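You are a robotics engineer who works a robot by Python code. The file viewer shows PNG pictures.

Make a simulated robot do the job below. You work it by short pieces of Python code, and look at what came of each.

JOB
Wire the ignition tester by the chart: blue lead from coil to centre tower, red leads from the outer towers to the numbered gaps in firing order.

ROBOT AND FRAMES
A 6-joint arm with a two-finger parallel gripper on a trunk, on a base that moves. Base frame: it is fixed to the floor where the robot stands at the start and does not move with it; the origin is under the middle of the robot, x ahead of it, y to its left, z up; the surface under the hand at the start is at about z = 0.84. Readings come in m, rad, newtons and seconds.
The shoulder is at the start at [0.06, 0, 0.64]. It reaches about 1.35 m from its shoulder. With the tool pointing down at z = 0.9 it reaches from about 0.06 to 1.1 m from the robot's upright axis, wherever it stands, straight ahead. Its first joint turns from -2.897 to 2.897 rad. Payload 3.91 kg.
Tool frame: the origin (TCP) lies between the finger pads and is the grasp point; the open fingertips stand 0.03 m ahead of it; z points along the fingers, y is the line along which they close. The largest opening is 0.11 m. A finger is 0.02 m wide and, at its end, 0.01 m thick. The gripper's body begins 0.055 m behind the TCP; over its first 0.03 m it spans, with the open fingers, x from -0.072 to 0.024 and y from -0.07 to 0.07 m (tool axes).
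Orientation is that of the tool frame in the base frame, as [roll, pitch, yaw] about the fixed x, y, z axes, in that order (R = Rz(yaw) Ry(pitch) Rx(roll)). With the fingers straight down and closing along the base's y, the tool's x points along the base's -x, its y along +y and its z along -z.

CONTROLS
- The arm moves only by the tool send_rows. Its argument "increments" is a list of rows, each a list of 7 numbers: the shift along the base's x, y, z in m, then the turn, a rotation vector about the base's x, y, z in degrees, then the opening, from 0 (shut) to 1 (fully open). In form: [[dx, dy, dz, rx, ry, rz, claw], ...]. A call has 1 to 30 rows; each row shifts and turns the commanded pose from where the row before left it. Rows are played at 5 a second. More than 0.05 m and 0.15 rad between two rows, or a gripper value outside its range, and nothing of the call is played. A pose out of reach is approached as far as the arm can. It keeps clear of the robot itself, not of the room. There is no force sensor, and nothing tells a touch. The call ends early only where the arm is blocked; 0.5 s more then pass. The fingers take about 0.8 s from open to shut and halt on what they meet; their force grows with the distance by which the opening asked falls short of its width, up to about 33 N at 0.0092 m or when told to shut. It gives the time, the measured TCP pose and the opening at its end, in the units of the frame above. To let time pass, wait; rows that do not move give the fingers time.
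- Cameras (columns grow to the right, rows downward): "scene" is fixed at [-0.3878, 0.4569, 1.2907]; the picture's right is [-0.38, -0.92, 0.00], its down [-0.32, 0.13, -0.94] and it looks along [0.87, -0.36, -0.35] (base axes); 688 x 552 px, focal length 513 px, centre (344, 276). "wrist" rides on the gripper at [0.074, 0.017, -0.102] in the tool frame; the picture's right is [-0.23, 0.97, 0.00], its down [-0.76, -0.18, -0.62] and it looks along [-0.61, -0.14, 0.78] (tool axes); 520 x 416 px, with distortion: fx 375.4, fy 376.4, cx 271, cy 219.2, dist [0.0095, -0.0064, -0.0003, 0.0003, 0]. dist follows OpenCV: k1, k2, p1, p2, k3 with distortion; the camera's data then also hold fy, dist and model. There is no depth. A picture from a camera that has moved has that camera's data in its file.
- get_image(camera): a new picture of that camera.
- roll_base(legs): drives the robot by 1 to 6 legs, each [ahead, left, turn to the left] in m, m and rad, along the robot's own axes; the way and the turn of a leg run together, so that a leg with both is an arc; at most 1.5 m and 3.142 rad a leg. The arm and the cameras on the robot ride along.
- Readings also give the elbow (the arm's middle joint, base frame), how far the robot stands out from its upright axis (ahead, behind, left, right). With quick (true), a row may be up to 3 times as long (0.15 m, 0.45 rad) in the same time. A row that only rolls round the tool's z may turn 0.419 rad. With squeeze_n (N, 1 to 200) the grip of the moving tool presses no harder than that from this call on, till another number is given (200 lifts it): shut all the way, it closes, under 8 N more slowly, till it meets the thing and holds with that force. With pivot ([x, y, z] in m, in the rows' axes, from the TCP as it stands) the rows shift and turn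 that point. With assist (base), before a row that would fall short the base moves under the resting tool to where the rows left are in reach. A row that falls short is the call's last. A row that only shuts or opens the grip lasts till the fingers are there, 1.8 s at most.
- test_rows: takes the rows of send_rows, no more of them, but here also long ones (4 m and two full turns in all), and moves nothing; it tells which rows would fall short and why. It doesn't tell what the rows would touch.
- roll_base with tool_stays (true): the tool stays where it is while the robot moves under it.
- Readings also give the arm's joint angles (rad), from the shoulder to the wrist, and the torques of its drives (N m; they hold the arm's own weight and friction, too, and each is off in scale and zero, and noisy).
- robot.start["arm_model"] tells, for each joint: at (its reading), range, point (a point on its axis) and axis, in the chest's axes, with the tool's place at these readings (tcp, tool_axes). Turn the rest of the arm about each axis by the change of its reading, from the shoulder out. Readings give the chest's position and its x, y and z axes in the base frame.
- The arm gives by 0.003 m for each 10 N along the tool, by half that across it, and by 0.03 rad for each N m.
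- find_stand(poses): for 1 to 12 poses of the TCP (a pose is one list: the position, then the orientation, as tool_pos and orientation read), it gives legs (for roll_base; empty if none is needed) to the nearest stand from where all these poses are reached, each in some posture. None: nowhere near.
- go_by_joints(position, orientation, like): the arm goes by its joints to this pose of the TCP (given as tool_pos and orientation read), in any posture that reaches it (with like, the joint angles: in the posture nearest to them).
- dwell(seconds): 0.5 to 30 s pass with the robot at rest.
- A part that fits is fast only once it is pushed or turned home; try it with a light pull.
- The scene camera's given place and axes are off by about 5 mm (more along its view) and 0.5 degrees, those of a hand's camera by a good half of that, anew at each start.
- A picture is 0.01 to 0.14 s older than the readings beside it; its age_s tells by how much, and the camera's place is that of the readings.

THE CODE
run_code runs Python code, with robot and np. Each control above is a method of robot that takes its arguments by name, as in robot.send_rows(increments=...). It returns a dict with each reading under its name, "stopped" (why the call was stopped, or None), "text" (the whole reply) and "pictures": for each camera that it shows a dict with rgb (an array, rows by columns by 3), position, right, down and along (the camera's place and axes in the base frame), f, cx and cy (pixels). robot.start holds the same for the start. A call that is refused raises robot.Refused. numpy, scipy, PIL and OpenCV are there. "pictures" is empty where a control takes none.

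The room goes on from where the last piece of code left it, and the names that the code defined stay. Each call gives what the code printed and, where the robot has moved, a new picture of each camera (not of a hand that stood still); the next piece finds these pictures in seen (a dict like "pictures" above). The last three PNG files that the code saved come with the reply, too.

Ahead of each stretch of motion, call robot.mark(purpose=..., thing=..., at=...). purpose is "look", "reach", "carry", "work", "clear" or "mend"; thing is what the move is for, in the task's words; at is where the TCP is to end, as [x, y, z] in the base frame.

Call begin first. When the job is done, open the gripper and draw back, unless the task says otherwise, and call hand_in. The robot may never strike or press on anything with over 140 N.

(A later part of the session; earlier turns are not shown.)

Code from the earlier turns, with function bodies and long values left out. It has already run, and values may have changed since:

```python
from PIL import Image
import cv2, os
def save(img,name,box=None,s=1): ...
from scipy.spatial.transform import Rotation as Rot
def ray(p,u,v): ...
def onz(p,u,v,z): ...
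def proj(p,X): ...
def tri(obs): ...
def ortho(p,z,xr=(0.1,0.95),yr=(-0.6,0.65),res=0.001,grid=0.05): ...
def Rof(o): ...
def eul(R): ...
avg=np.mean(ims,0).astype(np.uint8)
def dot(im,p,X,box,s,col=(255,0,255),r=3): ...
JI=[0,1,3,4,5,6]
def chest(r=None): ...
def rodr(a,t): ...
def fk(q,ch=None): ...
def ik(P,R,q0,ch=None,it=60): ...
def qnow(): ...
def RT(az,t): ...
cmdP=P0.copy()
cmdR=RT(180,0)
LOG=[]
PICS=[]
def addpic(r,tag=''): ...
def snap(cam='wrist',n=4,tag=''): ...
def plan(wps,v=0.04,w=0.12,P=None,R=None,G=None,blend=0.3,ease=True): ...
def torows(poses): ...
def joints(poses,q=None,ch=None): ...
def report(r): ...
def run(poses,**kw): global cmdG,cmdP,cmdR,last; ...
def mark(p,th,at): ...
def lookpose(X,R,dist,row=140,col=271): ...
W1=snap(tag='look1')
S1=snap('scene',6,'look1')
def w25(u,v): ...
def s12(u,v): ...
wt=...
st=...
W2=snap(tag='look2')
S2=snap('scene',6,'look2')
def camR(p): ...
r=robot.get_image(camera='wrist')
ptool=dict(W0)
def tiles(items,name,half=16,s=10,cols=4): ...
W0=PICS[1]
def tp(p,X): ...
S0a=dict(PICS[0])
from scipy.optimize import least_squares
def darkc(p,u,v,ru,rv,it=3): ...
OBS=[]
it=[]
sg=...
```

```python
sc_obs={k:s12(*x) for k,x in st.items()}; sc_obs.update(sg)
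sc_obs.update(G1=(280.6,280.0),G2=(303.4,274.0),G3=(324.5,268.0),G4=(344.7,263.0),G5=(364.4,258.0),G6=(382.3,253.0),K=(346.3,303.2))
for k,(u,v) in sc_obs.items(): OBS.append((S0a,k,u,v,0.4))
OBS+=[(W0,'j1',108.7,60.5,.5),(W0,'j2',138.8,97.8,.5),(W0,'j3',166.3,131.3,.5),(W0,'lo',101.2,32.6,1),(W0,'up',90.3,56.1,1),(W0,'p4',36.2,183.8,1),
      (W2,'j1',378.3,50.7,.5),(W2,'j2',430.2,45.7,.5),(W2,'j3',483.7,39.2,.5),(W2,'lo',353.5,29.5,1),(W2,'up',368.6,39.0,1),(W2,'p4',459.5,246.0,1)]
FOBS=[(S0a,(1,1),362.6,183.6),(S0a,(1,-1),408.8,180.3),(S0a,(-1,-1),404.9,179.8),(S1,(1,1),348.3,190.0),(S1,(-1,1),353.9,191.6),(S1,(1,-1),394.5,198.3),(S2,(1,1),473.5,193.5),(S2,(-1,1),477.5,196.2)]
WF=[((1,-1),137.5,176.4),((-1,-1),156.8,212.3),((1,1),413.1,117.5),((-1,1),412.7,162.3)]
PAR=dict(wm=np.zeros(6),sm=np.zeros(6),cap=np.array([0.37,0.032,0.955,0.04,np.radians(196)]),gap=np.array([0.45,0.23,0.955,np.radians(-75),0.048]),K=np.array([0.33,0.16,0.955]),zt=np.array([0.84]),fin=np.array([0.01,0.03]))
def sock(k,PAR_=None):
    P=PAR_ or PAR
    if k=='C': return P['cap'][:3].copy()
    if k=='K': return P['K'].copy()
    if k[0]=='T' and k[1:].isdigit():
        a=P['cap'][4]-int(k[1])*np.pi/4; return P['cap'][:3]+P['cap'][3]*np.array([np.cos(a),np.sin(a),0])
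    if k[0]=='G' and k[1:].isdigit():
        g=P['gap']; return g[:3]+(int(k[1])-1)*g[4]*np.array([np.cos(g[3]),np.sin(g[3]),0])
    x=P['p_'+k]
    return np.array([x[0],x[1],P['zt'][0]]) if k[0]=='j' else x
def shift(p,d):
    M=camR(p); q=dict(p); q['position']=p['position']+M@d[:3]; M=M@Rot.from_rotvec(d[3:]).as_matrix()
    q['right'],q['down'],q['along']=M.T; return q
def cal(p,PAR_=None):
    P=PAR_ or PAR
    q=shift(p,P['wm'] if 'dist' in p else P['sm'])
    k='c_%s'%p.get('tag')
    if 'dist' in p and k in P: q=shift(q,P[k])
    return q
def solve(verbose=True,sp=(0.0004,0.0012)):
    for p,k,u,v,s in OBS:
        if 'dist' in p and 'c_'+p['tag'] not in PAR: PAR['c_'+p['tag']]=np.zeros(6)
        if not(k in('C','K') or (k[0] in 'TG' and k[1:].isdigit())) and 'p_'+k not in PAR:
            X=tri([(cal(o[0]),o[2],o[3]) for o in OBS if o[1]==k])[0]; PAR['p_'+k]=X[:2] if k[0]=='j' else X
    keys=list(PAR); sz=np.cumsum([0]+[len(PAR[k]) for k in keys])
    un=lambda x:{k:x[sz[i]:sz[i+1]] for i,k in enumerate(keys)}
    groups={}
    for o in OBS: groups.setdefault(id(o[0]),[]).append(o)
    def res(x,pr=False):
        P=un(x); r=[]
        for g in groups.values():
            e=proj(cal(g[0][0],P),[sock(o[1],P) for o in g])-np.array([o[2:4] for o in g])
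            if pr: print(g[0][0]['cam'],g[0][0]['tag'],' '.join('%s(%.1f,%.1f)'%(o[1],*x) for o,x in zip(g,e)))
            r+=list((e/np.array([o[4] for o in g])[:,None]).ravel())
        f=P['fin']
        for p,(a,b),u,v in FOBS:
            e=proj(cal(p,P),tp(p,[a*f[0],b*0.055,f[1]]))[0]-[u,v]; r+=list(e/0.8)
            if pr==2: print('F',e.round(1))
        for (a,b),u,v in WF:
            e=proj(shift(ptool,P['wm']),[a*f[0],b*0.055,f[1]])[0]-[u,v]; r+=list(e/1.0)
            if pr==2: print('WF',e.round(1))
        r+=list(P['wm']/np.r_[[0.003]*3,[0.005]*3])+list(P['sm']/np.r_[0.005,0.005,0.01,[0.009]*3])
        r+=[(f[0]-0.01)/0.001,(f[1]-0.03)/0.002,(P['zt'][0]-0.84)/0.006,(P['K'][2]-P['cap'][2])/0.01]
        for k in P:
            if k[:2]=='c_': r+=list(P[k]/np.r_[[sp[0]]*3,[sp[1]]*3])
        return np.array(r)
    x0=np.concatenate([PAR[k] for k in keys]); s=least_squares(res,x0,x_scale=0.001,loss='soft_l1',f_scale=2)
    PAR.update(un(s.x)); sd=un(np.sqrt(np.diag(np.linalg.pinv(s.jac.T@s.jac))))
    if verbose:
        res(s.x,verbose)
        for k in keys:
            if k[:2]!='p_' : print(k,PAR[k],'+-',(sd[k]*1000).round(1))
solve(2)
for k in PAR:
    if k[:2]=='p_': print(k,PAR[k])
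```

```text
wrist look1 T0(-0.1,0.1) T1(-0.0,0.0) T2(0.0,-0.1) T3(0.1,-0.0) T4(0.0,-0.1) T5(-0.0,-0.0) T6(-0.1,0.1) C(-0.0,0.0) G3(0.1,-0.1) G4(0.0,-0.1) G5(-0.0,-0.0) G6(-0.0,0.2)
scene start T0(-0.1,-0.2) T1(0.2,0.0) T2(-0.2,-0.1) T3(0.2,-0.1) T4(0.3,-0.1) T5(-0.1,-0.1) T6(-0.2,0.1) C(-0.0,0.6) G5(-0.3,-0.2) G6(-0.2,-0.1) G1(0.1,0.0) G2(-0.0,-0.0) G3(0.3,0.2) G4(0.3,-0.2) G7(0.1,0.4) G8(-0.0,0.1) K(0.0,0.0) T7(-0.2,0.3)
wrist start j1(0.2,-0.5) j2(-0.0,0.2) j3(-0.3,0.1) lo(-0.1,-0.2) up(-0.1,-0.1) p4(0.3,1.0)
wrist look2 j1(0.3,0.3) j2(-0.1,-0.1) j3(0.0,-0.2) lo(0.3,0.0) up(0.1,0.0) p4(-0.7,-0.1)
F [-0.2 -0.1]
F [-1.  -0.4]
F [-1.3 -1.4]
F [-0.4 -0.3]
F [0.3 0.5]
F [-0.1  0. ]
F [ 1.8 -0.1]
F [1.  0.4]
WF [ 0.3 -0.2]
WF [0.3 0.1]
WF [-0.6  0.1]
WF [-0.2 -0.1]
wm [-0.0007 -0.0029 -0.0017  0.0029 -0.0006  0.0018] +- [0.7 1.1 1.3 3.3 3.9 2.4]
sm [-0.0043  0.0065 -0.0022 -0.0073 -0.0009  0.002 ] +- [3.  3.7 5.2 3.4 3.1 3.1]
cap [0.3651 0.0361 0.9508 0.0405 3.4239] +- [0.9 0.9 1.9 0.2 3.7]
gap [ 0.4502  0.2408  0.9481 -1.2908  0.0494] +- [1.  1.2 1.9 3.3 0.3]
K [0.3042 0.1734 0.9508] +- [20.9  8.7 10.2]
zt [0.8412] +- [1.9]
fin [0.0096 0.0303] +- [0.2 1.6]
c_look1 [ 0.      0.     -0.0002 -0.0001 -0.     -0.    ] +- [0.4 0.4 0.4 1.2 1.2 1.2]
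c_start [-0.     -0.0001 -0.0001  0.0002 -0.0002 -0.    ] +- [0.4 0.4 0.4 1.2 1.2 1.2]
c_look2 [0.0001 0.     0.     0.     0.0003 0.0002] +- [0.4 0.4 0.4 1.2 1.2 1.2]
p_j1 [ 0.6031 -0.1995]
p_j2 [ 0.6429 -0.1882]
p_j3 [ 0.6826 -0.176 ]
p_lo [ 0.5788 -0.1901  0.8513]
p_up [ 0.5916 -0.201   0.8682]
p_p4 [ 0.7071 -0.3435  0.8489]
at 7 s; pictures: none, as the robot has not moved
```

```python
DIM=dict(rb=0.008,Lb=0.028,Lt=0.009,rt=0.0043,rp=0.0032,Lp=0.015)
ANG=np.linspace(0,2*np.pi,48,endpoint=False)
def basis(d):
    a=np.cross(d,[0.3,0.5,0.81]); a/=np.linalg.norm(a); return a,np.cross(d,a)
def circ(c,d,r):
    a,b=basis(d); return c+r*(np.outer(np.cos(ANG),a)+np.outer(np.sin(ANG),b))
from scipy.spatial import ConvexHull
def hull(uv): return uv[ConvexHull(uv).vertices]
def sil(p,F,d,D=None):
    """F: centre of the body's front face, d: pin direction"""
    D=D or DIM
    b=np.vstack([circ(F,d,D['rb']-0.0005),circ(F-d*0.0005,d,D['rb']),circ(F-d*D['Lb'],d,D['rb']),circ(F-d*(D['Lb']+D['Lt']),d,D['rt'])])
    n=np.vstack([circ(F,d,D['rp']),circ(F+d*(D['Lp']-0.0007),d,D['rp']),circ(F+d*D['Lp'],d,D['rp']-0.0007)])
    return hull(proj(p,b)),hull(proj(p,n))
def sdist(H,X):
    E=np.roll(H,-1,0)-H; N=np.stack([E[:,1],-E[:,0]],1); N/=np.linalg.norm(N,axis=1)[:,None]+1e-12
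    return ((X[:,None,:]-H[None])*N[None]).sum(2).max(1)
def samp(H,step):
    E=np.roll(H,-1,0)-H; L=np.linalg.norm(E,axis=1); S=np.r_[0,np.cumsum(L)]; t=np.arange(0,S[-1],step); i=np.searchsorted(S,t,'right')-1
    X=H[i]+E[i]*((t-S[i])/L[i])[:,None]; N=np.stack([E[i,1],-E[i,0]],1)/L[i][:,None]; return X,N
def cmap(p,col):
    a=p['rgb'].astype(np.float32); R,G,B=a[...,0],a[...,1],a[...,2]
    if col=='red': return np.clip(R-1.6*G,0,None)/(R+25)
    if col=='blue': return np.clip(B-1.3*R,0,None)/(B+25)
    if col=='gold': return np.clip((np.minimum(R,G*1.25)-B*0.8)/140,0,1)
def edges(m,X,N,rng,signed=True):
    t=np.arange(-rng,rng+0.01,0.25); U=(X[:,None,:]+N[:,None,:]*t[None,:,None]).astype(np.float32)
    v=cv2.remap(m,U[...,0],U[...,1],cv2.INTER_CUBIC,borderMode=cv2.BORDER_REPLICATE)
    g=v[:,:-6]-v[:,6:]
    if g.ndim==3: g=np.linalg.norm(g,axis=2)
    tt=t[3:-3]; g=g*np.exp(-0.5*(tt/(rng*1.0))**2)
    i=g.argmax(1); gm=g.max(1); w=np.clip(g-0.6*gm[:,None],0,None)*(np.abs(tt[None]-tt[i][:,None])<=1.5); off=(w*tt).sum(1)/(w.sum(1)+1e-9)
    return X+N*off[:,None],gm
WM0=dict(ptool)
def toolcam(): return shift(WM0,PAR['wm'])
def fingerhulls(gap):
    c=toolcam(); out=[]
    for s in(1,-1):
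        g=gap/2
        out.append(hull(proj(c,[[x,s*y,z] for x in(-0.01,0.01) for y in(g,g+0.01) for z in(0.0305,-0.03)])))
    return out
def toolof(p):
    """true tool pose that goes with a calibrated wrist picture"""
    c=toolcam(); R=camR(p)@camR(c).T; return p['position']-R@c['position'],R
def sph(az,el): return np.array([np.cos(az)*np.cos(el),np.sin(az)*np.cos(el),np.sin(el)])
def fitplug(pics,F,d,col,prior=None,free=(),rngs=(6,4,3,2.5),name=None,usepin=True,occ=True):
    F0=np.array(F,float); d0=np.array(d,float)/np.linalg.norm(d); a,b=basis(d0)
    def un(x):
        dd=d0+a*x[3]*30+b*x[4]*30; D=dict(DIM)
        for i,k in enumerate(free): D[k]=DIM[k]+x[5+i]
        return F0+x[:3],dd/np.linalg.norm(dd),D
    x=np.zeros(5+len(free)); maps=[(cmap(p,col),p['rgb'].astype(np.float32)/255) for p in pics]
    for rng in rngs:
        F,d,D=un(x); E=[]
        for p,(m,mg) in zip(pics,maps):
            Hb,Hp=sil(p,F,d,D); wrist='dist' in p; h,w=m.shape
            rr=rng if wrist else max(2,rng*0.6)
            Xb,Nb=samp(Hb,1.5 if wrist else 1); Xp,Np=samp(Hp,1.5 if wrist else 1)
            neck=hull(proj(p,np.vstack([circ(F-d*(D['Lb']+D['Lt']-0.001),d,D['rt']+0.0005),circ(F-d*0.055,d,0.004)])))
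            kb=(sdist(neck,Xb)>1)&((sdist(Hp,Xb)>1)|((p['position']-F)@d<0)); kp=sdist(Hb,Xp)>2
            def vis(X):
                k=(X[:,0]>2)&(X[:,0]<w-3)&(X[:,1]>2)&(X[:,1]<h-3)
                if wrist and occ:
                    for H in fingerhulls(p['gap']): k&=sdist(H,X)>2.5
                    k&=X[:,1]<338-X[:,0]*0.155
                return k
            kb&=vis(Xb); kp&=vis(Xp)&usepin
            eb=np.zeros((0,2));ep=np.zeros((0,2))
            if kb.any(): eb,g=edges(m,Xb[kb],Nb[kb],rr); eb=eb[g>0.1]
            if kp.any() and wrist: ep,g=edges(mg,Xp[kp],Np[kp],min(rr,3.5)); ep=ep[g>0.06]
            E.append((eb,ep))
        def res(x):
            F,d,D=un(x); r=[]
            for p,(eb,ep) in zip(pics,E):
                Hb,Hp=sil(p,F,d,D); r+=list(sdist(Hb,eb))+list(0.6*sdist(Hp,ep))
            r=np.array(r); r=np.sign(r)*np.sqrt(np.log1p((r/(0.2*rng))**2))*0.2*rng
            return np.r_[r,prior(F,d) if prior else [],x[:5]/0.03]
        s=least_squares(res,x,x_scale=0.001,diff_step=None,max_nfev=30); x=s.x
    F,d,D=un(x); n=sum(len(e[0])+len(e[1]) for e in E)
    print('plug F',F,'d',d,'az %.1f el %.1f'%(np.degrees(np.arctan2(d[1],d[0])),np.degrees(np.arcsin(d[2]))),'n',n,'rms %.2f'%np.sqrt(np.mean(s.fun[:n]**2)),{k:round(D[k],5) for k in free})
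    if name: showplug(pics,F,d,name,D,E)
    return F,d,D
def showplug(pics,F,d,name,D=None,E=None,extra=None):
    T=[]
    for i,p in enumerate(pics):
        Hb,Hp=sil(p,F,d,D); A=np.vstack([Hb,Hp]); c=(A.min(0)+A.max(0))/2; half=max((A.max(0)-A.min(0)).max()*0.8,22); n=700; s=n/2/half
        t=cv2.warpAffine(p['rgb'],np.array([[1/s,0,c[0]-half],[0,1/s,c[1]-half]]),(n,n),flags=cv2.INTER_CUBIC|cv2.WARP_INVERSE_MAP)
        f=lambda X:np.round((X-c+half)*s).astype(np.int32)
        cv2.polylines(t,[f(Hb),f(Hp)],True,(0,255,0),1)
        if 'dist' in p: cv2.polylines(t,[f(H) for H in fingerhulls(p['gap'])],True,(255,0,255),1)
        if E:
            for e in np.vstack(E[i]): cv2.circle(t,tuple(int(v) for v in f(e)),1,(255,255,255),-1)
        if extra is not None:
            for X in extra: cv2.polylines(t,[f(proj(p,X))],True,(0,255,255),1)
        T.append(t)
    Image.fromarray(np.hstack(T)).save(name)
def ontable(z=None,s=0.0005,se=0.02):
    return lambda F,d:[(F[2]-((PAR['zt'][0] if z is None else z)+DIM['rb']))/s,d[2]/se]
def guess(p,front,rear,z):
    F=onz(p,*front,z); B=onz(p,*rear,z); return F,(F-B)/np.linalg.norm(F-B)
c2=cal(W2)
F,d=guess(c2,(213.5,18),(227.5,64),0.849)
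Fb1,db1,D=fitplug([c2],F,d,'blue',ontable(s=0.0001,se=0.005),free=('rb','Lb','rp','Lp'),name='a.png')
F,d=guess(c2,(244.5,5),(260,52),0.849)
Fb2,db2,D=fitplug([c2],F,d,'blue',ontable(s=0.0001,se=0.005),free=('rb','Lb'),name='b.png')
```

```text
plug F [ 0.4605 -0.2032  0.8492] d [-0.5434  0.8395  0.    ] az 122.9 el 0.0 n 89 rms 0.27 {'rb': np.float64(0.00857), 'Lb': np.float64(0.02555), 'rp': np.float64(0.00123), 'Lp': np.float64(0.016)}
plug F [ 0.4856 -0.1878  0.8492] d [-0.5173  0.8558  0.0001] az 121.2 el 0.0 n 73 rms 0.26 {'rb': np.float64(0.0089), 'Lb': np.float64(0.02558)}
at 7 s; pictures: a.png, b.png
```

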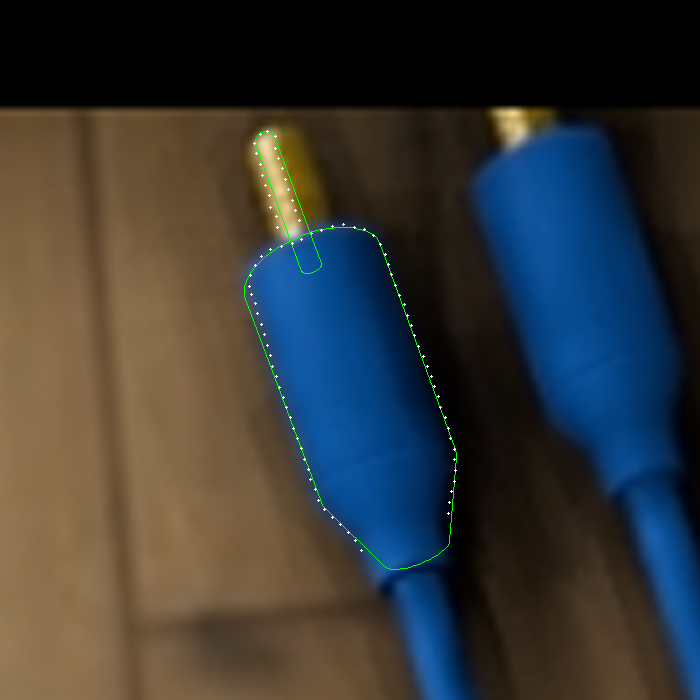

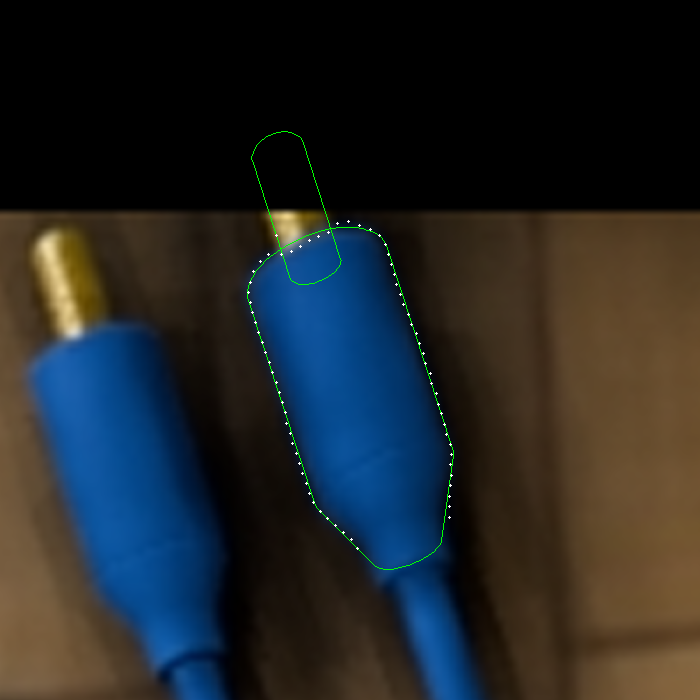

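```python
DIM.update(rb=0.0087,Lb=0.026,Lp=0.016)
def azof(d): return np.degrees(np.arctan2(d[1],d[0]))
def elof(d): return np.degrees(np.arcsin(d[2]/np.linalg.norm(d)))
def grasp(F,d,t=45,sg=0.017,depth=0.0079):
    """tool pose for a plug; t: angle between the fingers and the normal to the plug; depth: how far the finger's corner passes the axis"""
    R=RT(azof(d),t+elof(d)); n=R@np.array([np.sin(np.radians(t)),0,-np.cos(np.radians(t))])
    c=F-d*sg-n*depth
    return c-R@np.array([-0.01,0,0.03]),R
Pg,Rg=grasp(Fb1,db1); print(Pg)
pre=Pg+[0,0,0.04]
ps=plan([(pre+[0.02,-0.03,0.05],RT(121,42),0.4),(pre,Rg,0.026/0.11)],v=0.035); print(np.degrees(joints(ps)).round(0))
mark('reach','blue lead, first plug',Pg); r=run(ps)
W3=snap(tag='b1pre'); S3=snap('scene',6,'b1pre'); c3=cal(W3)
showplug([c3,c2],Fb1,db1,'a.png'); save(W3['rgb'],'b.png',s=2.5)
```

```text
[ 0.4774 -0.2293  0.8696]
[[ 37.   9.  87.  16. 114.  30.]
 [ 37.   7.  91.  16. 113.  28.]
 [ 37.   6.  96.  16. 113.  26.]
 [ 37.   5. 100.  16. 112.  25.]
 [ 36.   4. 104.  16. 111.  23.]
 [ 36.   4. 107.  16. 110.  22.]
 [ 35.   4. 109.  16. 109.  21.]]
t 8.6 stopped None pos [ 0.4774 -0.2322  0.909 ] err mm [ 0.  -2.9 -0.6] rot err deg [-0.13 -0.06  0.12] gap 0.0257 q [ 36.   4. 109.  16. 109.  21.]
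at 9 s; pictures: scene, wrist, a.png, b.png
```

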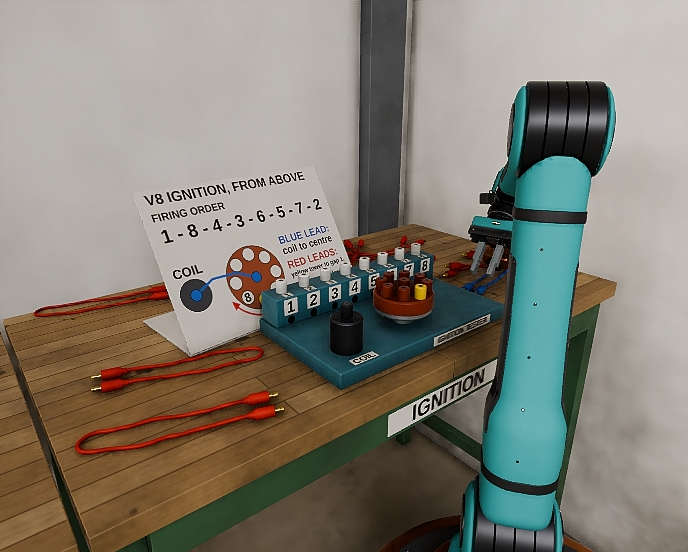

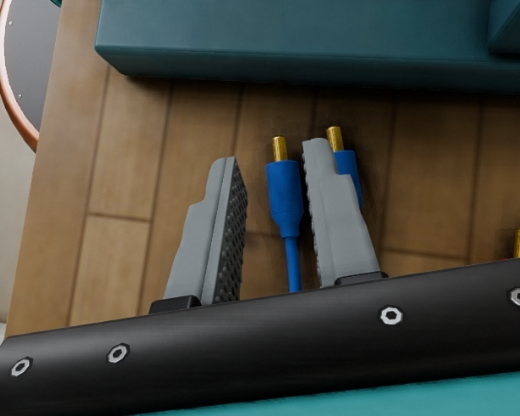

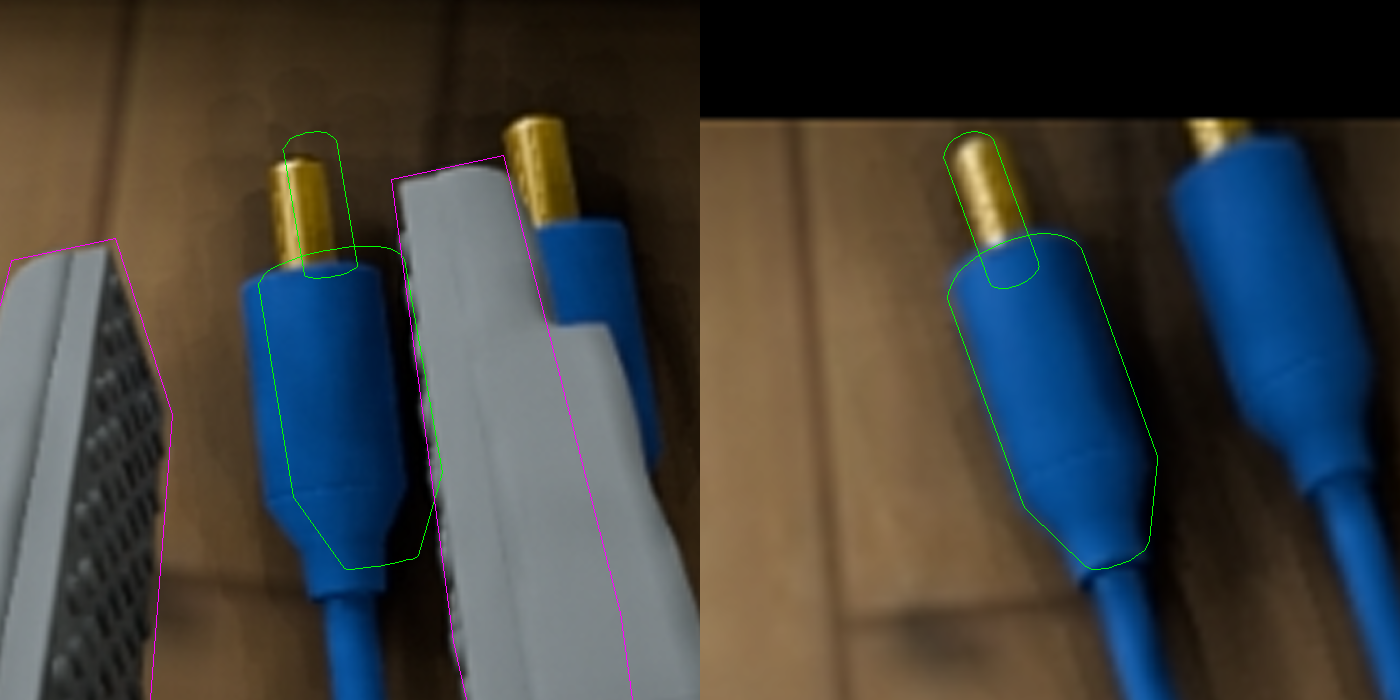

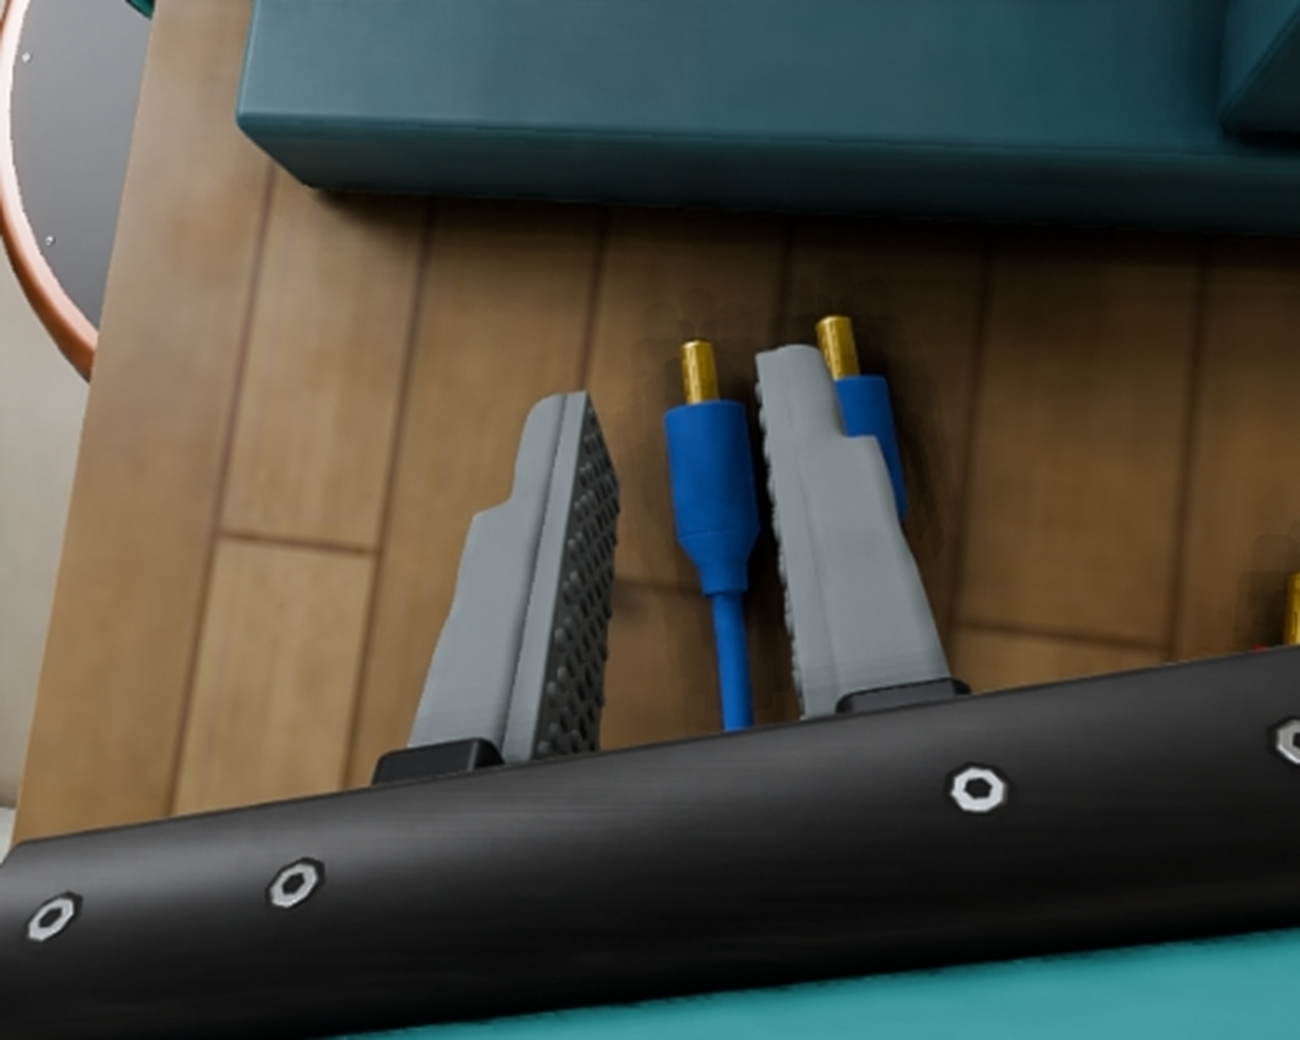

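```python
it=[(W2,*w25(259,202),'j4'),(W2,*w25(358,192),'j5'),(W2,*w25(705,155),'j6'),(W2,*w25(818,146),'j7'),
(W3,*w25(218,535),'j4'),(W3,*w25(377,552),'j5'),(W3,*w25(952,622),'j6'),(W3,*w25(1175,651),'j7'),
(W2,*w25(522,7),'b1'),(W3,*w25(697,341),'b1'),(W3,*w25(238,121),'corner'),(S0a,503,304.5,'corner')]
tiles(it,'a.png')
for p in PICS:
    if p['cam']=='wrist':
        Pt,Rt=toolof(cal(p)); print(p['tag'],'cam-derived - cmd',((Pt-p['cmdP'])*1000).round(1),np.degrees(Rot.from_matrix(Rt@p['cmdR'].T).as_rotvec()).round(2),' reading - cmd',((p['tool_pos']-p['cmdP'])*1000).round(1),np.degrees(Rot.from_matrix(p['R']@p['cmdR'].T).as_rotvec()).round(2))
```

```text
start cam-derived - cmd [ 0.5 -1.3  0.9] [ 0.04 -0.15 -0.03]  reading - cmd [0. 0. 0.] [ 0.03 -0.06  0.09]
look1 cam-derived - cmd [-1.  -1.2  0.6] [ 0.   -0.27 -0.05]  reading - cmd [-0.9 -0.9  0.3] [-0.04 -0.17 -0.01]
look2 cam-derived - cmd [ 0.7 -3.1  2.2] [ 0.07  0.19 -0.35]  reading - cmd [-0.4 -3.7  2.1] [-0.02  0.13 -0.42]
b1pre cam-derived - cmd [-0.5 -3.9 -0.9] [-0.17  0.01  0.11]  reading - cmd [ 0.  -2.9 -0.6] [-0.13 -0.06  0.12]
at 9 s; pictures: a.png
```

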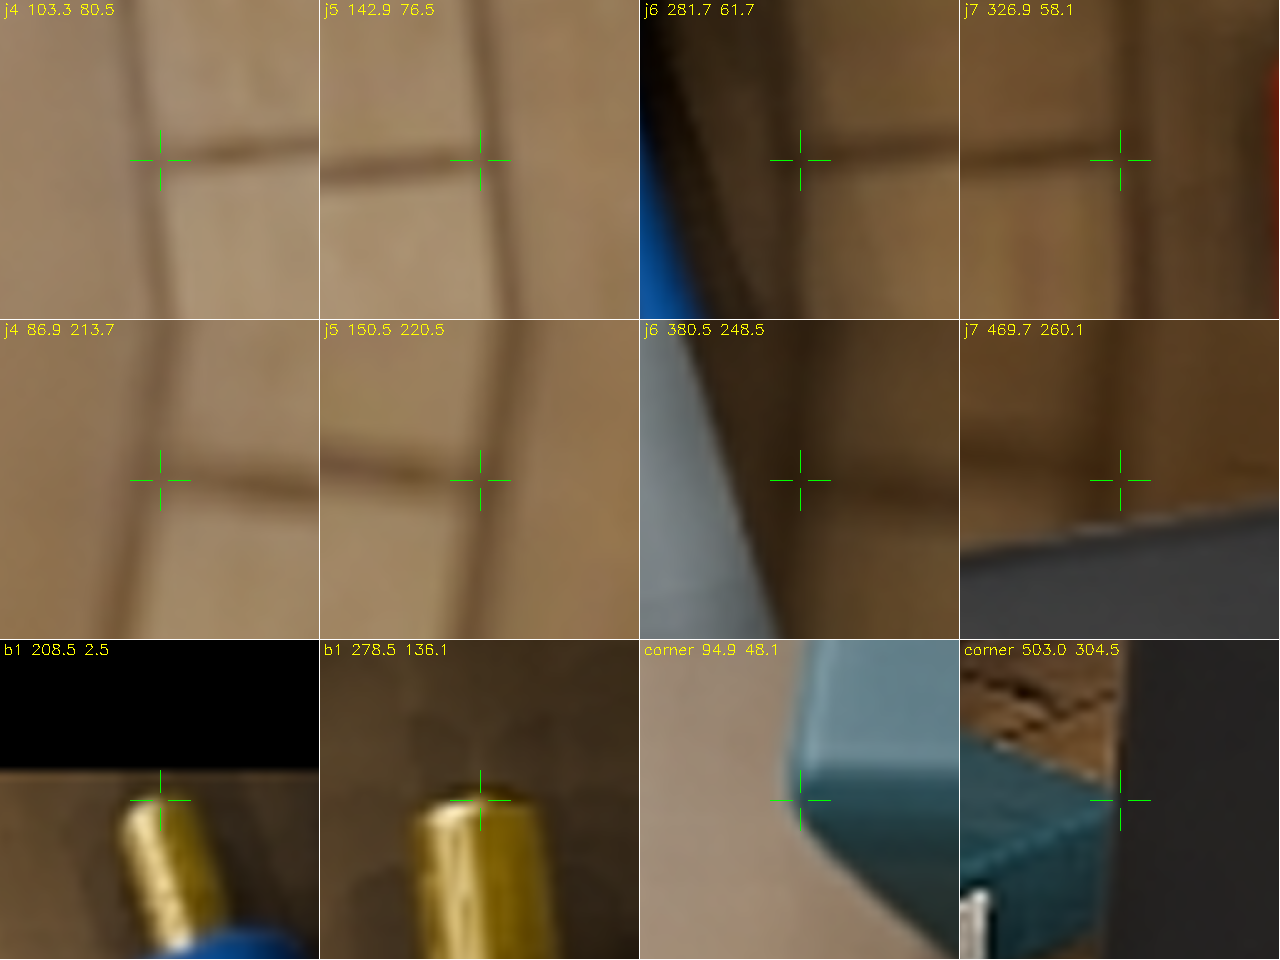

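```python
OBS+=[(W2,'j4',102.1,80.5,.5),(W2,'j5',144.0,75.9,.5),(W2,'j6',280.6,61.6,.5),(W2,'j7',328.2,57.0,.5),
(W3,'j4',85.3,213.8,.6),(W3,'j5',151.0,220.9,.6),(W3,'j6',380.2,248.9,.8),(W3,'j7',467.8,258.9,.8)]
def updmount():
    ws=[p for p in PICS if p['cam']=='wrist']; seen_={}
    for p in ws: seen_[p['tag']]=p
    ws=list(seen_.values())
    pos=np.mean([p['R'].T@(p['position']-p['tool_pos']) for p in ws],0); M=Rot.from_matrix([p['R'].T@camR(p) for p in ws]).mean().as_matrix()
    return pos,M
print(updmount()); print(WM0['position'],camR(WM0))
def avgpose(p):
    if 'dist' not in p: return p
    if '_avg' not in p:
        q=dict(p); q['position']=(p['position']+p['tool_pos']+p['R']@WM0['position'])/2
        M=Rot.from_matrix([camR(p),p['R']@camR(WM0)]).mean().as_matrix(); q['right'],q['down'],q['along']=M.T; p['_avg']=q
    return p['_avg']
def cal(p,PAR_=None):
    P=PAR_ or PAR
    q=shift(avgpose(p),P['wm'] if 'dist' in p else P['sm'])
    k='c_%s'%p.get('tag')
    if 'dist' in p and k in P: q=shift(q,P[k])
    return q
solve(1)
c3=cal(W3);c2=cal(W2)
F,d=guess(c3,(282,161),(290,236),0.849)
Fb1,db1,D=fitplug([c3],F,d,'blue',ontable(s=0.0001,se=0.005),free=('rb','Lb','rp','Lp','Lt','rt'),name='a.png')
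```

```text
(array([ 0.0733,  0.0167, -0.1027]), array([[-0.2276, -0.7619, -0.6064],
       [ 0.9738, -0.1781, -0.1417],
       [-0.    , -0.6227,  0.7824]]))
[ 0.0736  0.017  -0.1024] [[-0.227  -0.762  -0.6065]
 [ 0.9739 -0.1776 -0.1414]
 [ 0.     -0.6228  0.7824]]
wrist look1 T0(-0.1,0.1) T1(-0.0,0.0) T2(0.0,-0.1) T3(0.1,-0.0) T4(0.0,-0.1) T5(0.0,-0.0) T6(-0.0,0.1) C(-0.0,0.0) G3(0.1,-0.1) G4(0.0,-0.1) G5(-0.0,-0.0) G6(-0.0,0.2)
scene start T0(-0.1,-0.2) T1(0.2,0.0) T2(-0.2,-0.1) T3(0.2,-0.2) T4(0.3,-0.1) T5(-0.1,-0.1) T6(-0.2,0.1) C(-0.0,0.6) G5(-0.3,-0.2) G6(-0.2,-0.1) G1(0.1,0.0) G2(-0.0,-0.0) G3(0.3,0.2) G4(0.3,-0.2) G7(0.0,0.4) G8(-0.1,0.1) K(0.0,-0.0) T7(-0.2,0.3)
wrist start j1(0.1,-0.6) j2(-0.0,0.1) j3(-0.3,0.0) lo(-0.1,-0.3) up(-0.1,-0.2) p4(0.3,1.1)
wrist look2 j1(0.4,0.3) j2(-0.0,-0.0) j3(0.1,-0.1) lo(0.4,0.0) up(0.3,0.0) p4(-0.7,-0.1) j4(0.1,0.4) j5(0.0,0.2) j6(-0.4,0.2) j7(-0.3,-0.3)
wrist b1pre j4(0.0,-0.4) j5(0.0,-0.2) j6(0.6,-0.2) j7(0.3,0.5)
wm [-0.0007 -0.0028 -0.0025  0.0006 -0.0002  0.0013] +- [0.6 0.9 1.1 2.7 3.  2.1]
sm [-0.0035  0.0057 -0.0031 -0.0075 -0.0014  0.0012] +- [3.  3.6 5.2 3.3 3.  3.1]
cap [0.3653 0.0355 0.9514 0.0406 3.4247] +- [0.8 0.8 1.7 0.2 3.7]
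gap [ 0.4501  0.2405  0.9486 -1.2894  0.0495] +- [0.9 1.2 1.7 3.3 0.3]
K [0.3041 0.173  0.9514] +- [20.8  8.7 10.1]
zt [0.838] +- [1.4]
fin [0.0096 0.0295] +- [0.2 1.4]
c_look1 [ 0.      0.     -0.0002  0.      0.      0.    ] +- [0.4 0.4 0.4 1.2 1.2 1.2]
c_start [-0.0001 -0.0003 -0.0002  0.001  -0.0004  0.0002] +- [0.4 0.4 0.4 1.2 1.2 1.2]
c_look2 [-0.0001  0.0005  0.0002 -0.0016 -0.0001 -0.0006] +- [0.4 0.5 0.4 1.4 1.1 1.2]
c_b1pre [ 0.0006 -0.0003 -0.0002  0.0006  0.001   0.0005] +- [0.5 0.4 0.4 1.2 1.3 1.2]
plug F [ 0.4597 -0.2041  0.8467] d [-0.4985  0.8669  0.0002] az 119.9 el 0.0 n 126 rms 0.22 {'rb': np.float64(0.00863), 'Lb': np.float64(0.02604), 'rp': np.float64(0.00283), 'Lp': np.float64(0.22611), 'Lt': np.float64(0.00106), 'rt': np.float64(0.0081)}
at 9 s; pictures: a.png
```

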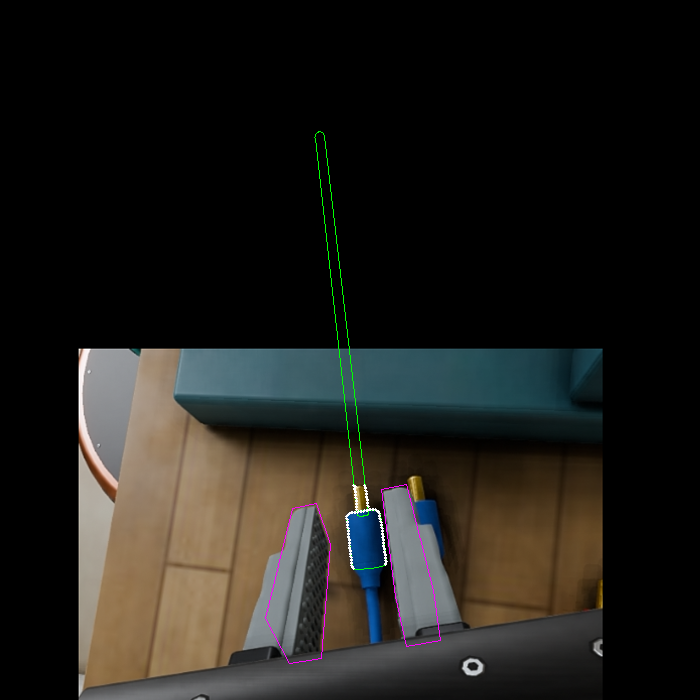

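```python
def cmap(p,col):
    a=p['rgb'].astype(np.float32); R,G,B=a[...,0],a[...,1],a[...,2]
    if col=='red': return np.clip(R-1.8*G,0,None)/(R+60)*1.3
    if col=='blue': return np.clip(B-1.3*R,0,None)/(B+60)*1.3
    if col=='gold': return np.clip(np.minimum(G-B,R-B)/80,0,1)
def fitplug(pics,F,d,col,prior=None,free=(),rngs=(7,4,3,2.5),name=None,usepin=True,occ=True,quiet=False):
    F0=np.array(F,float); d0=np.array(d,float)/np.linalg.norm(d); a,b=basis(d0)
    def un(x):
        dd=d0+a*x[3]*30+b*x[4]*30; D=dict(DIM)
        for i,k in enumerate(free): D[k]=DIM[k]+x[5+i]
        return F0+x[:3],dd/np.linalg.norm(dd),D
    x=np.zeros(5+len(free)); maps=[(cmap(p,col),cmap(p,'gold')) for p in pics]
    for rng in rngs:
        F,d,D=un(x); E=[]
        for p,(m,mg) in zip(pics,maps):
            Hb,Hp=sil(p,F,d,D); wrist='dist' in p; h,w=m.shape
            rr=rng if wrist else max(2,rng*0.5)
            Xb,Nb=samp(Hb,1.5 if wrist else 1); Xp,Np=samp(Hp,1.0)
            neck=hull(proj(p,np.vstack([circ(F-d*(D['Lb']+D['Lt']-0.001),d,D['rt']+0.0005),circ(F-d*0.055,d,0.004)])))
            kb=(sdist(neck,Xb)>1)&((sdist(Hp,Xb)>1)|((p['position']-F)@d<0)); kp=sdist(Hb,Xp)>2
            def vis(X):
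                k=(X[:,0]>2)&(X[:,0]<w-3)&(X[:,1]>2)&(X[:,1]<h-3)
                if wrist and occ:
                    for H in fingerhulls(p['gap']): k&=sdist(H,X)>2.5
                    k&=X[:,1]<338-X[:,0]*0.155
                return k
            kb&=vis(Xb); kp&=vis(Xp)&usepin
            eb=np.zeros((0,2));ep=np.zeros((0,2))
            if kb.any(): eb,g=edges(m,Xb[kb],Nb[kb],rr); eb=eb[g>0.1]
            if kp.any() and wrist: ep,g=edges(mg,Xp[kp],Np[kp],rr); ep=ep[g>0.12]
            E.append((eb,ep))
        def res(x):
            F,d,D=un(x); r=[]
            for p,(eb,ep) in zip(pics,E):
                Hb,Hp=sil(p,F,d,D); r+=list(sdist(Hb,eb))+list(0.8*sdist(Hp,ep))
            r=np.array(r); r=np.sign(r)*np.sqrt(np.log1p((r/(0.25*rng))**2))*0.25*rng
            return np.r_[r,prior(F,d) if prior else [],x[:5]/0.02,x[5:]/0.002]
        s=least_squares(res,x,x_scale=0.001,max_nfev=30); x=s.x
    F,d,D=un(x); n=sum(len(e[0])+len(e[1]) for e in E)
    if not quiet: print('plug F',F,'d',d,'az %.1f el %.1f'%(azof(d),elof(d)),'n',n,'rms %.2f'%np.sqrt(np.mean(s.fun[:n]**2)),{k:round(float(D[k]),5) for k in free})
    if name: showplug(pics,F,d,name,D,E)
    return F,d,D
DIM.update(rb=0.0085,Lb=0.026,Lp=0.014,Lt=0.008,rt=0.0045,rp=0.003)
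F,d=guess(c3,(282,162),(290,236),0.8465)
Fb1,db1,D=fitplug([c3],F,d,'blue',ontable(s=0.0001,se=0.005),free=('rb','Lb','rp','Lp','Lt'),name='a.png')
_=fitplug([c3,c2],Fb1,db1,'blue',None,free=('rb','Lb','rp','Lp','Lt'),name='b.png')
```

```text
plug F [ 0.4594 -0.2042  0.8465] d [-0.5116  0.8592  0.0002] az 120.8 el 0.0 n 162 rms 0.24 {'rb': 0.00852, 'Lb': 0.02592, 'rp': 0.00333, 'Lp': 0.01442, 'Lt': 0.00741}
plug F [ 0.4593 -0.204   0.8466] d [-0.5086  0.8597  0.0468] az 120.6 el 2.7 n 264 rms 0.22 {'rb': 0.00852, 'Lb': 0.02609, 'rp': 0.00332, 'Lp': 0.01411, 'Lt': 0.00729}
at 9 s; pictures: a.png, b.png
```

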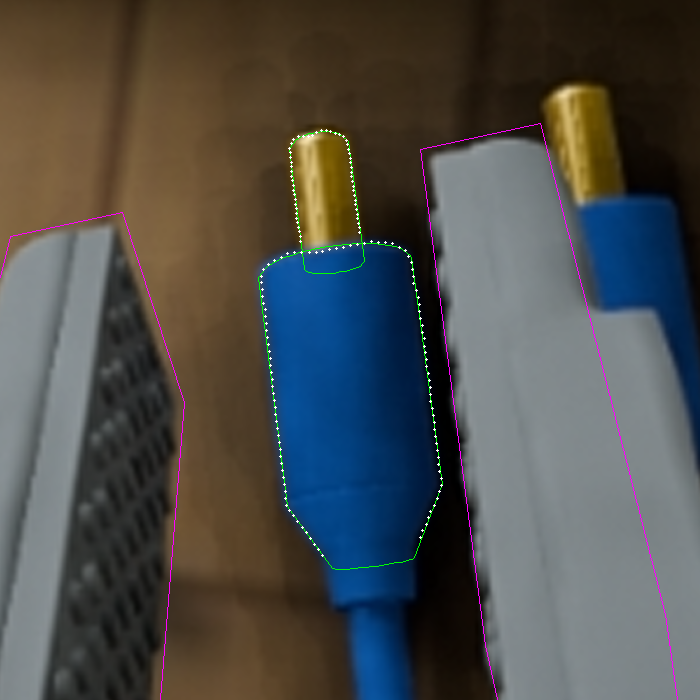

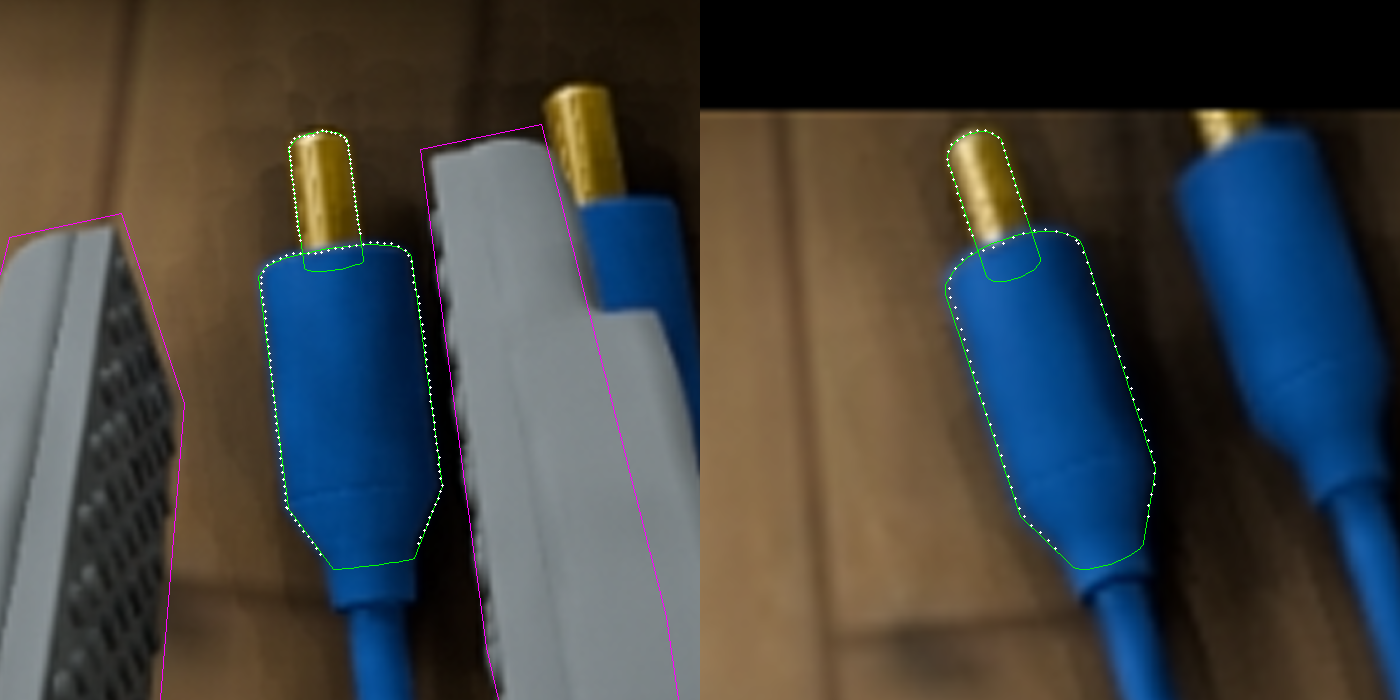

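```python
DIM.update(rb=0.0085,Lb=0.026,Lp=0.0142,Lt=0.0073,rt=0.0045,rp=0.0033)
def sync(c):
    global cmdP,cmdR
    P,R=toolof(c); print('sync',((P-cmdP)*1000).round(1),np.degrees(Rot.from_matrix(R@cmdR.T).as_rotvec()).round(2)); cmdP,cmdR=P,R
sync(c3)
Pg,Rg=grasp(Fb1,db1,depth=0.0078); print(Pg,Pg-cmdP)
g=0.023/0.11
ps=plan([(Pg+[0,0,0.02],Rg,g),(Pg,Rg,g)],v=0.014,blend=0.1)
mark('reach','blue lead, first plug',Pg); r=run(ps+[(Pg,Rg,g),(Pg,Rg,0.0)])
W4=snap(tag='b1grip'); c4=cal(W4)
F,d,D=fitplug([c4],Fb1,db1,'blue',None,name='a.png'); Pt,Rt=toolof(c4); print(Rt.T@(F-Pt),Rt.T@d); print(r['joint torques'])
```

```text
sync [ 0.3 -2.8 -0.6] [-0.1  -0.06  0.08]
[ 0.4753 -0.231   0.867 ] [-0.0024  0.0011 -0.042 ]
t 10.2 stopped None pos [ 0.4738 -0.2294  0.8803] err mm [-1.5  1.6 13.3] rot err deg [-4.18 -2.58  0.17] gap 0.014 q [ 36.   3. 112.  15. 102.  22.]
plug F [ 0.4591 -0.2037  0.8472] d [-0.481   0.874   0.0691] az 118.8 el 4.0 n 106 rms 0.18 {}
[0.0016 0.0005 0.0452] [0.8071 0.0373 0.5892]
[3.78, -4.9, -1.61, -5.81, -0.5, -2.19, 0.32]
at 10 s; pictures: scene, wrist, a.png
```

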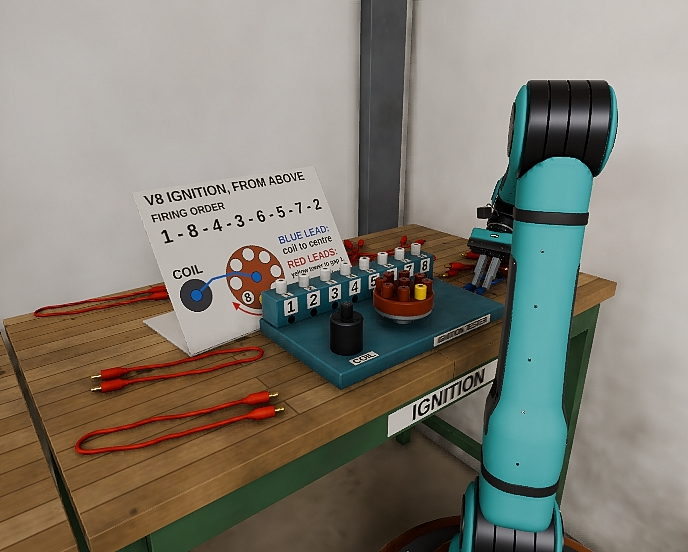

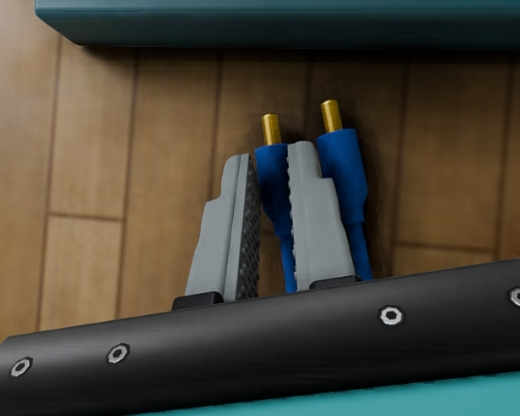

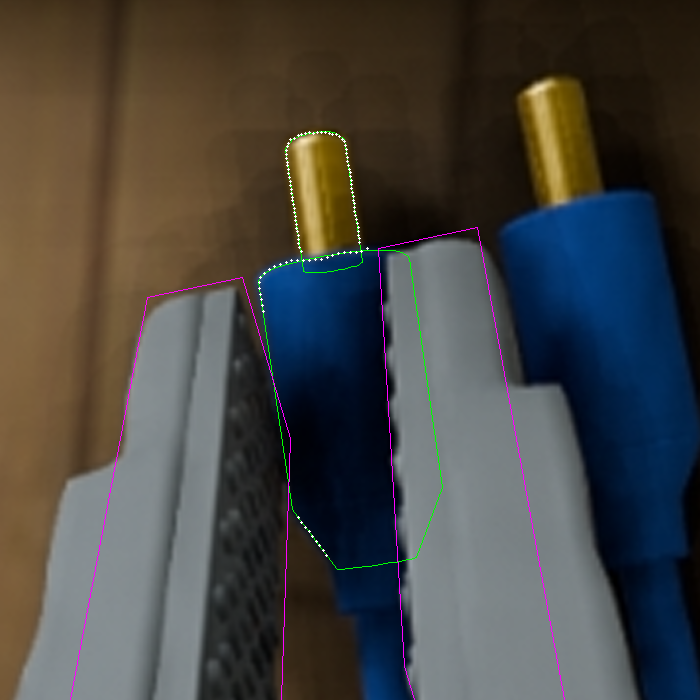

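```python
t1=np.array(LOG[-1]['joint torques'])[JI]; t0=np.array(LOG[-2]['joint torques'])[JI]; print(t0,t1)
p,R,ax,pt=fk(qnow()); J=np.vstack([np.cross(ax,p-pt).T,ax.T])
w=np.linalg.solve(J.T,-(t1-t0)); Fw,Mw=w[:3],w[3:]; r0=np.cross(Fw,Mw)/(Fw@Fw); print('F',Fw,'M',Mw,'line',r0,'tool',R.T@r0,R.T@Fw)
for z in(0.838,0.85,0.86):
    X=p+r0+Fw*(z-p[2]-r0[2])/Fw[2]; print(X,R.T@(X-p))
S4=snap('scene',6,'b1grip')
def handpic(S,box,s,name):
    c=cal(S); im=np.array(Image.fromarray(S['rgb']).crop(box).resize(((box[2]-box[0])*s,(box[3]-box[1])*s),Image.LANCZOS))
    pts=[[0,0,0],[0.074,0.017,-0.102]]+[[x,y,z] for x in(-0.072,0.024) for y in(-0.07,0.07) for z in(-0.055,-0.085)]
    dot(im,c,S['tool_pos']+np.array(pts)@S['R'].T,box,s)
    dot(im,c,S['tool_pos']+np.array([[x,0,z] for x in(-0.072,-0.1) for z in(-0.055,-0.085,-0.115)])@S['R'].T,box,s,(0,255,0))
    Image.fromarray(im).save(name)
handpic(S1,(335,60,455,210),8,'a.png'); handpic(S4,(440,180,540,310),9,'b.png'); handpic(S3,(440,170,540,300),9,'c.png')
```

```text
[  1.08 -26.74 -19.51   0.58   0.78   0.21] [ 3.78 -4.9  -5.81 -0.5  -2.19  0.32]
F [-5.0024  8.8457 35.6543] M [-2.7071 -1.5671  0.179 ] line [ 0.0418 -0.0696  0.0231] tool [-0.0474  0.     -0.0698] [ 30.6702   0.3303 -20.8261]
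[ 0.5226 -0.3164  0.838 ] [-0.1048 -0.0006 -0.0308]
[ 0.5209 -0.3134  0.85  ] [-0.0945 -0.0005 -0.0378]
[ 0.5195 -0.3109  0.86  ] [-0.0859 -0.0004 -0.0437]
at 10 s; pictures: a.png, b.png, c.png
```

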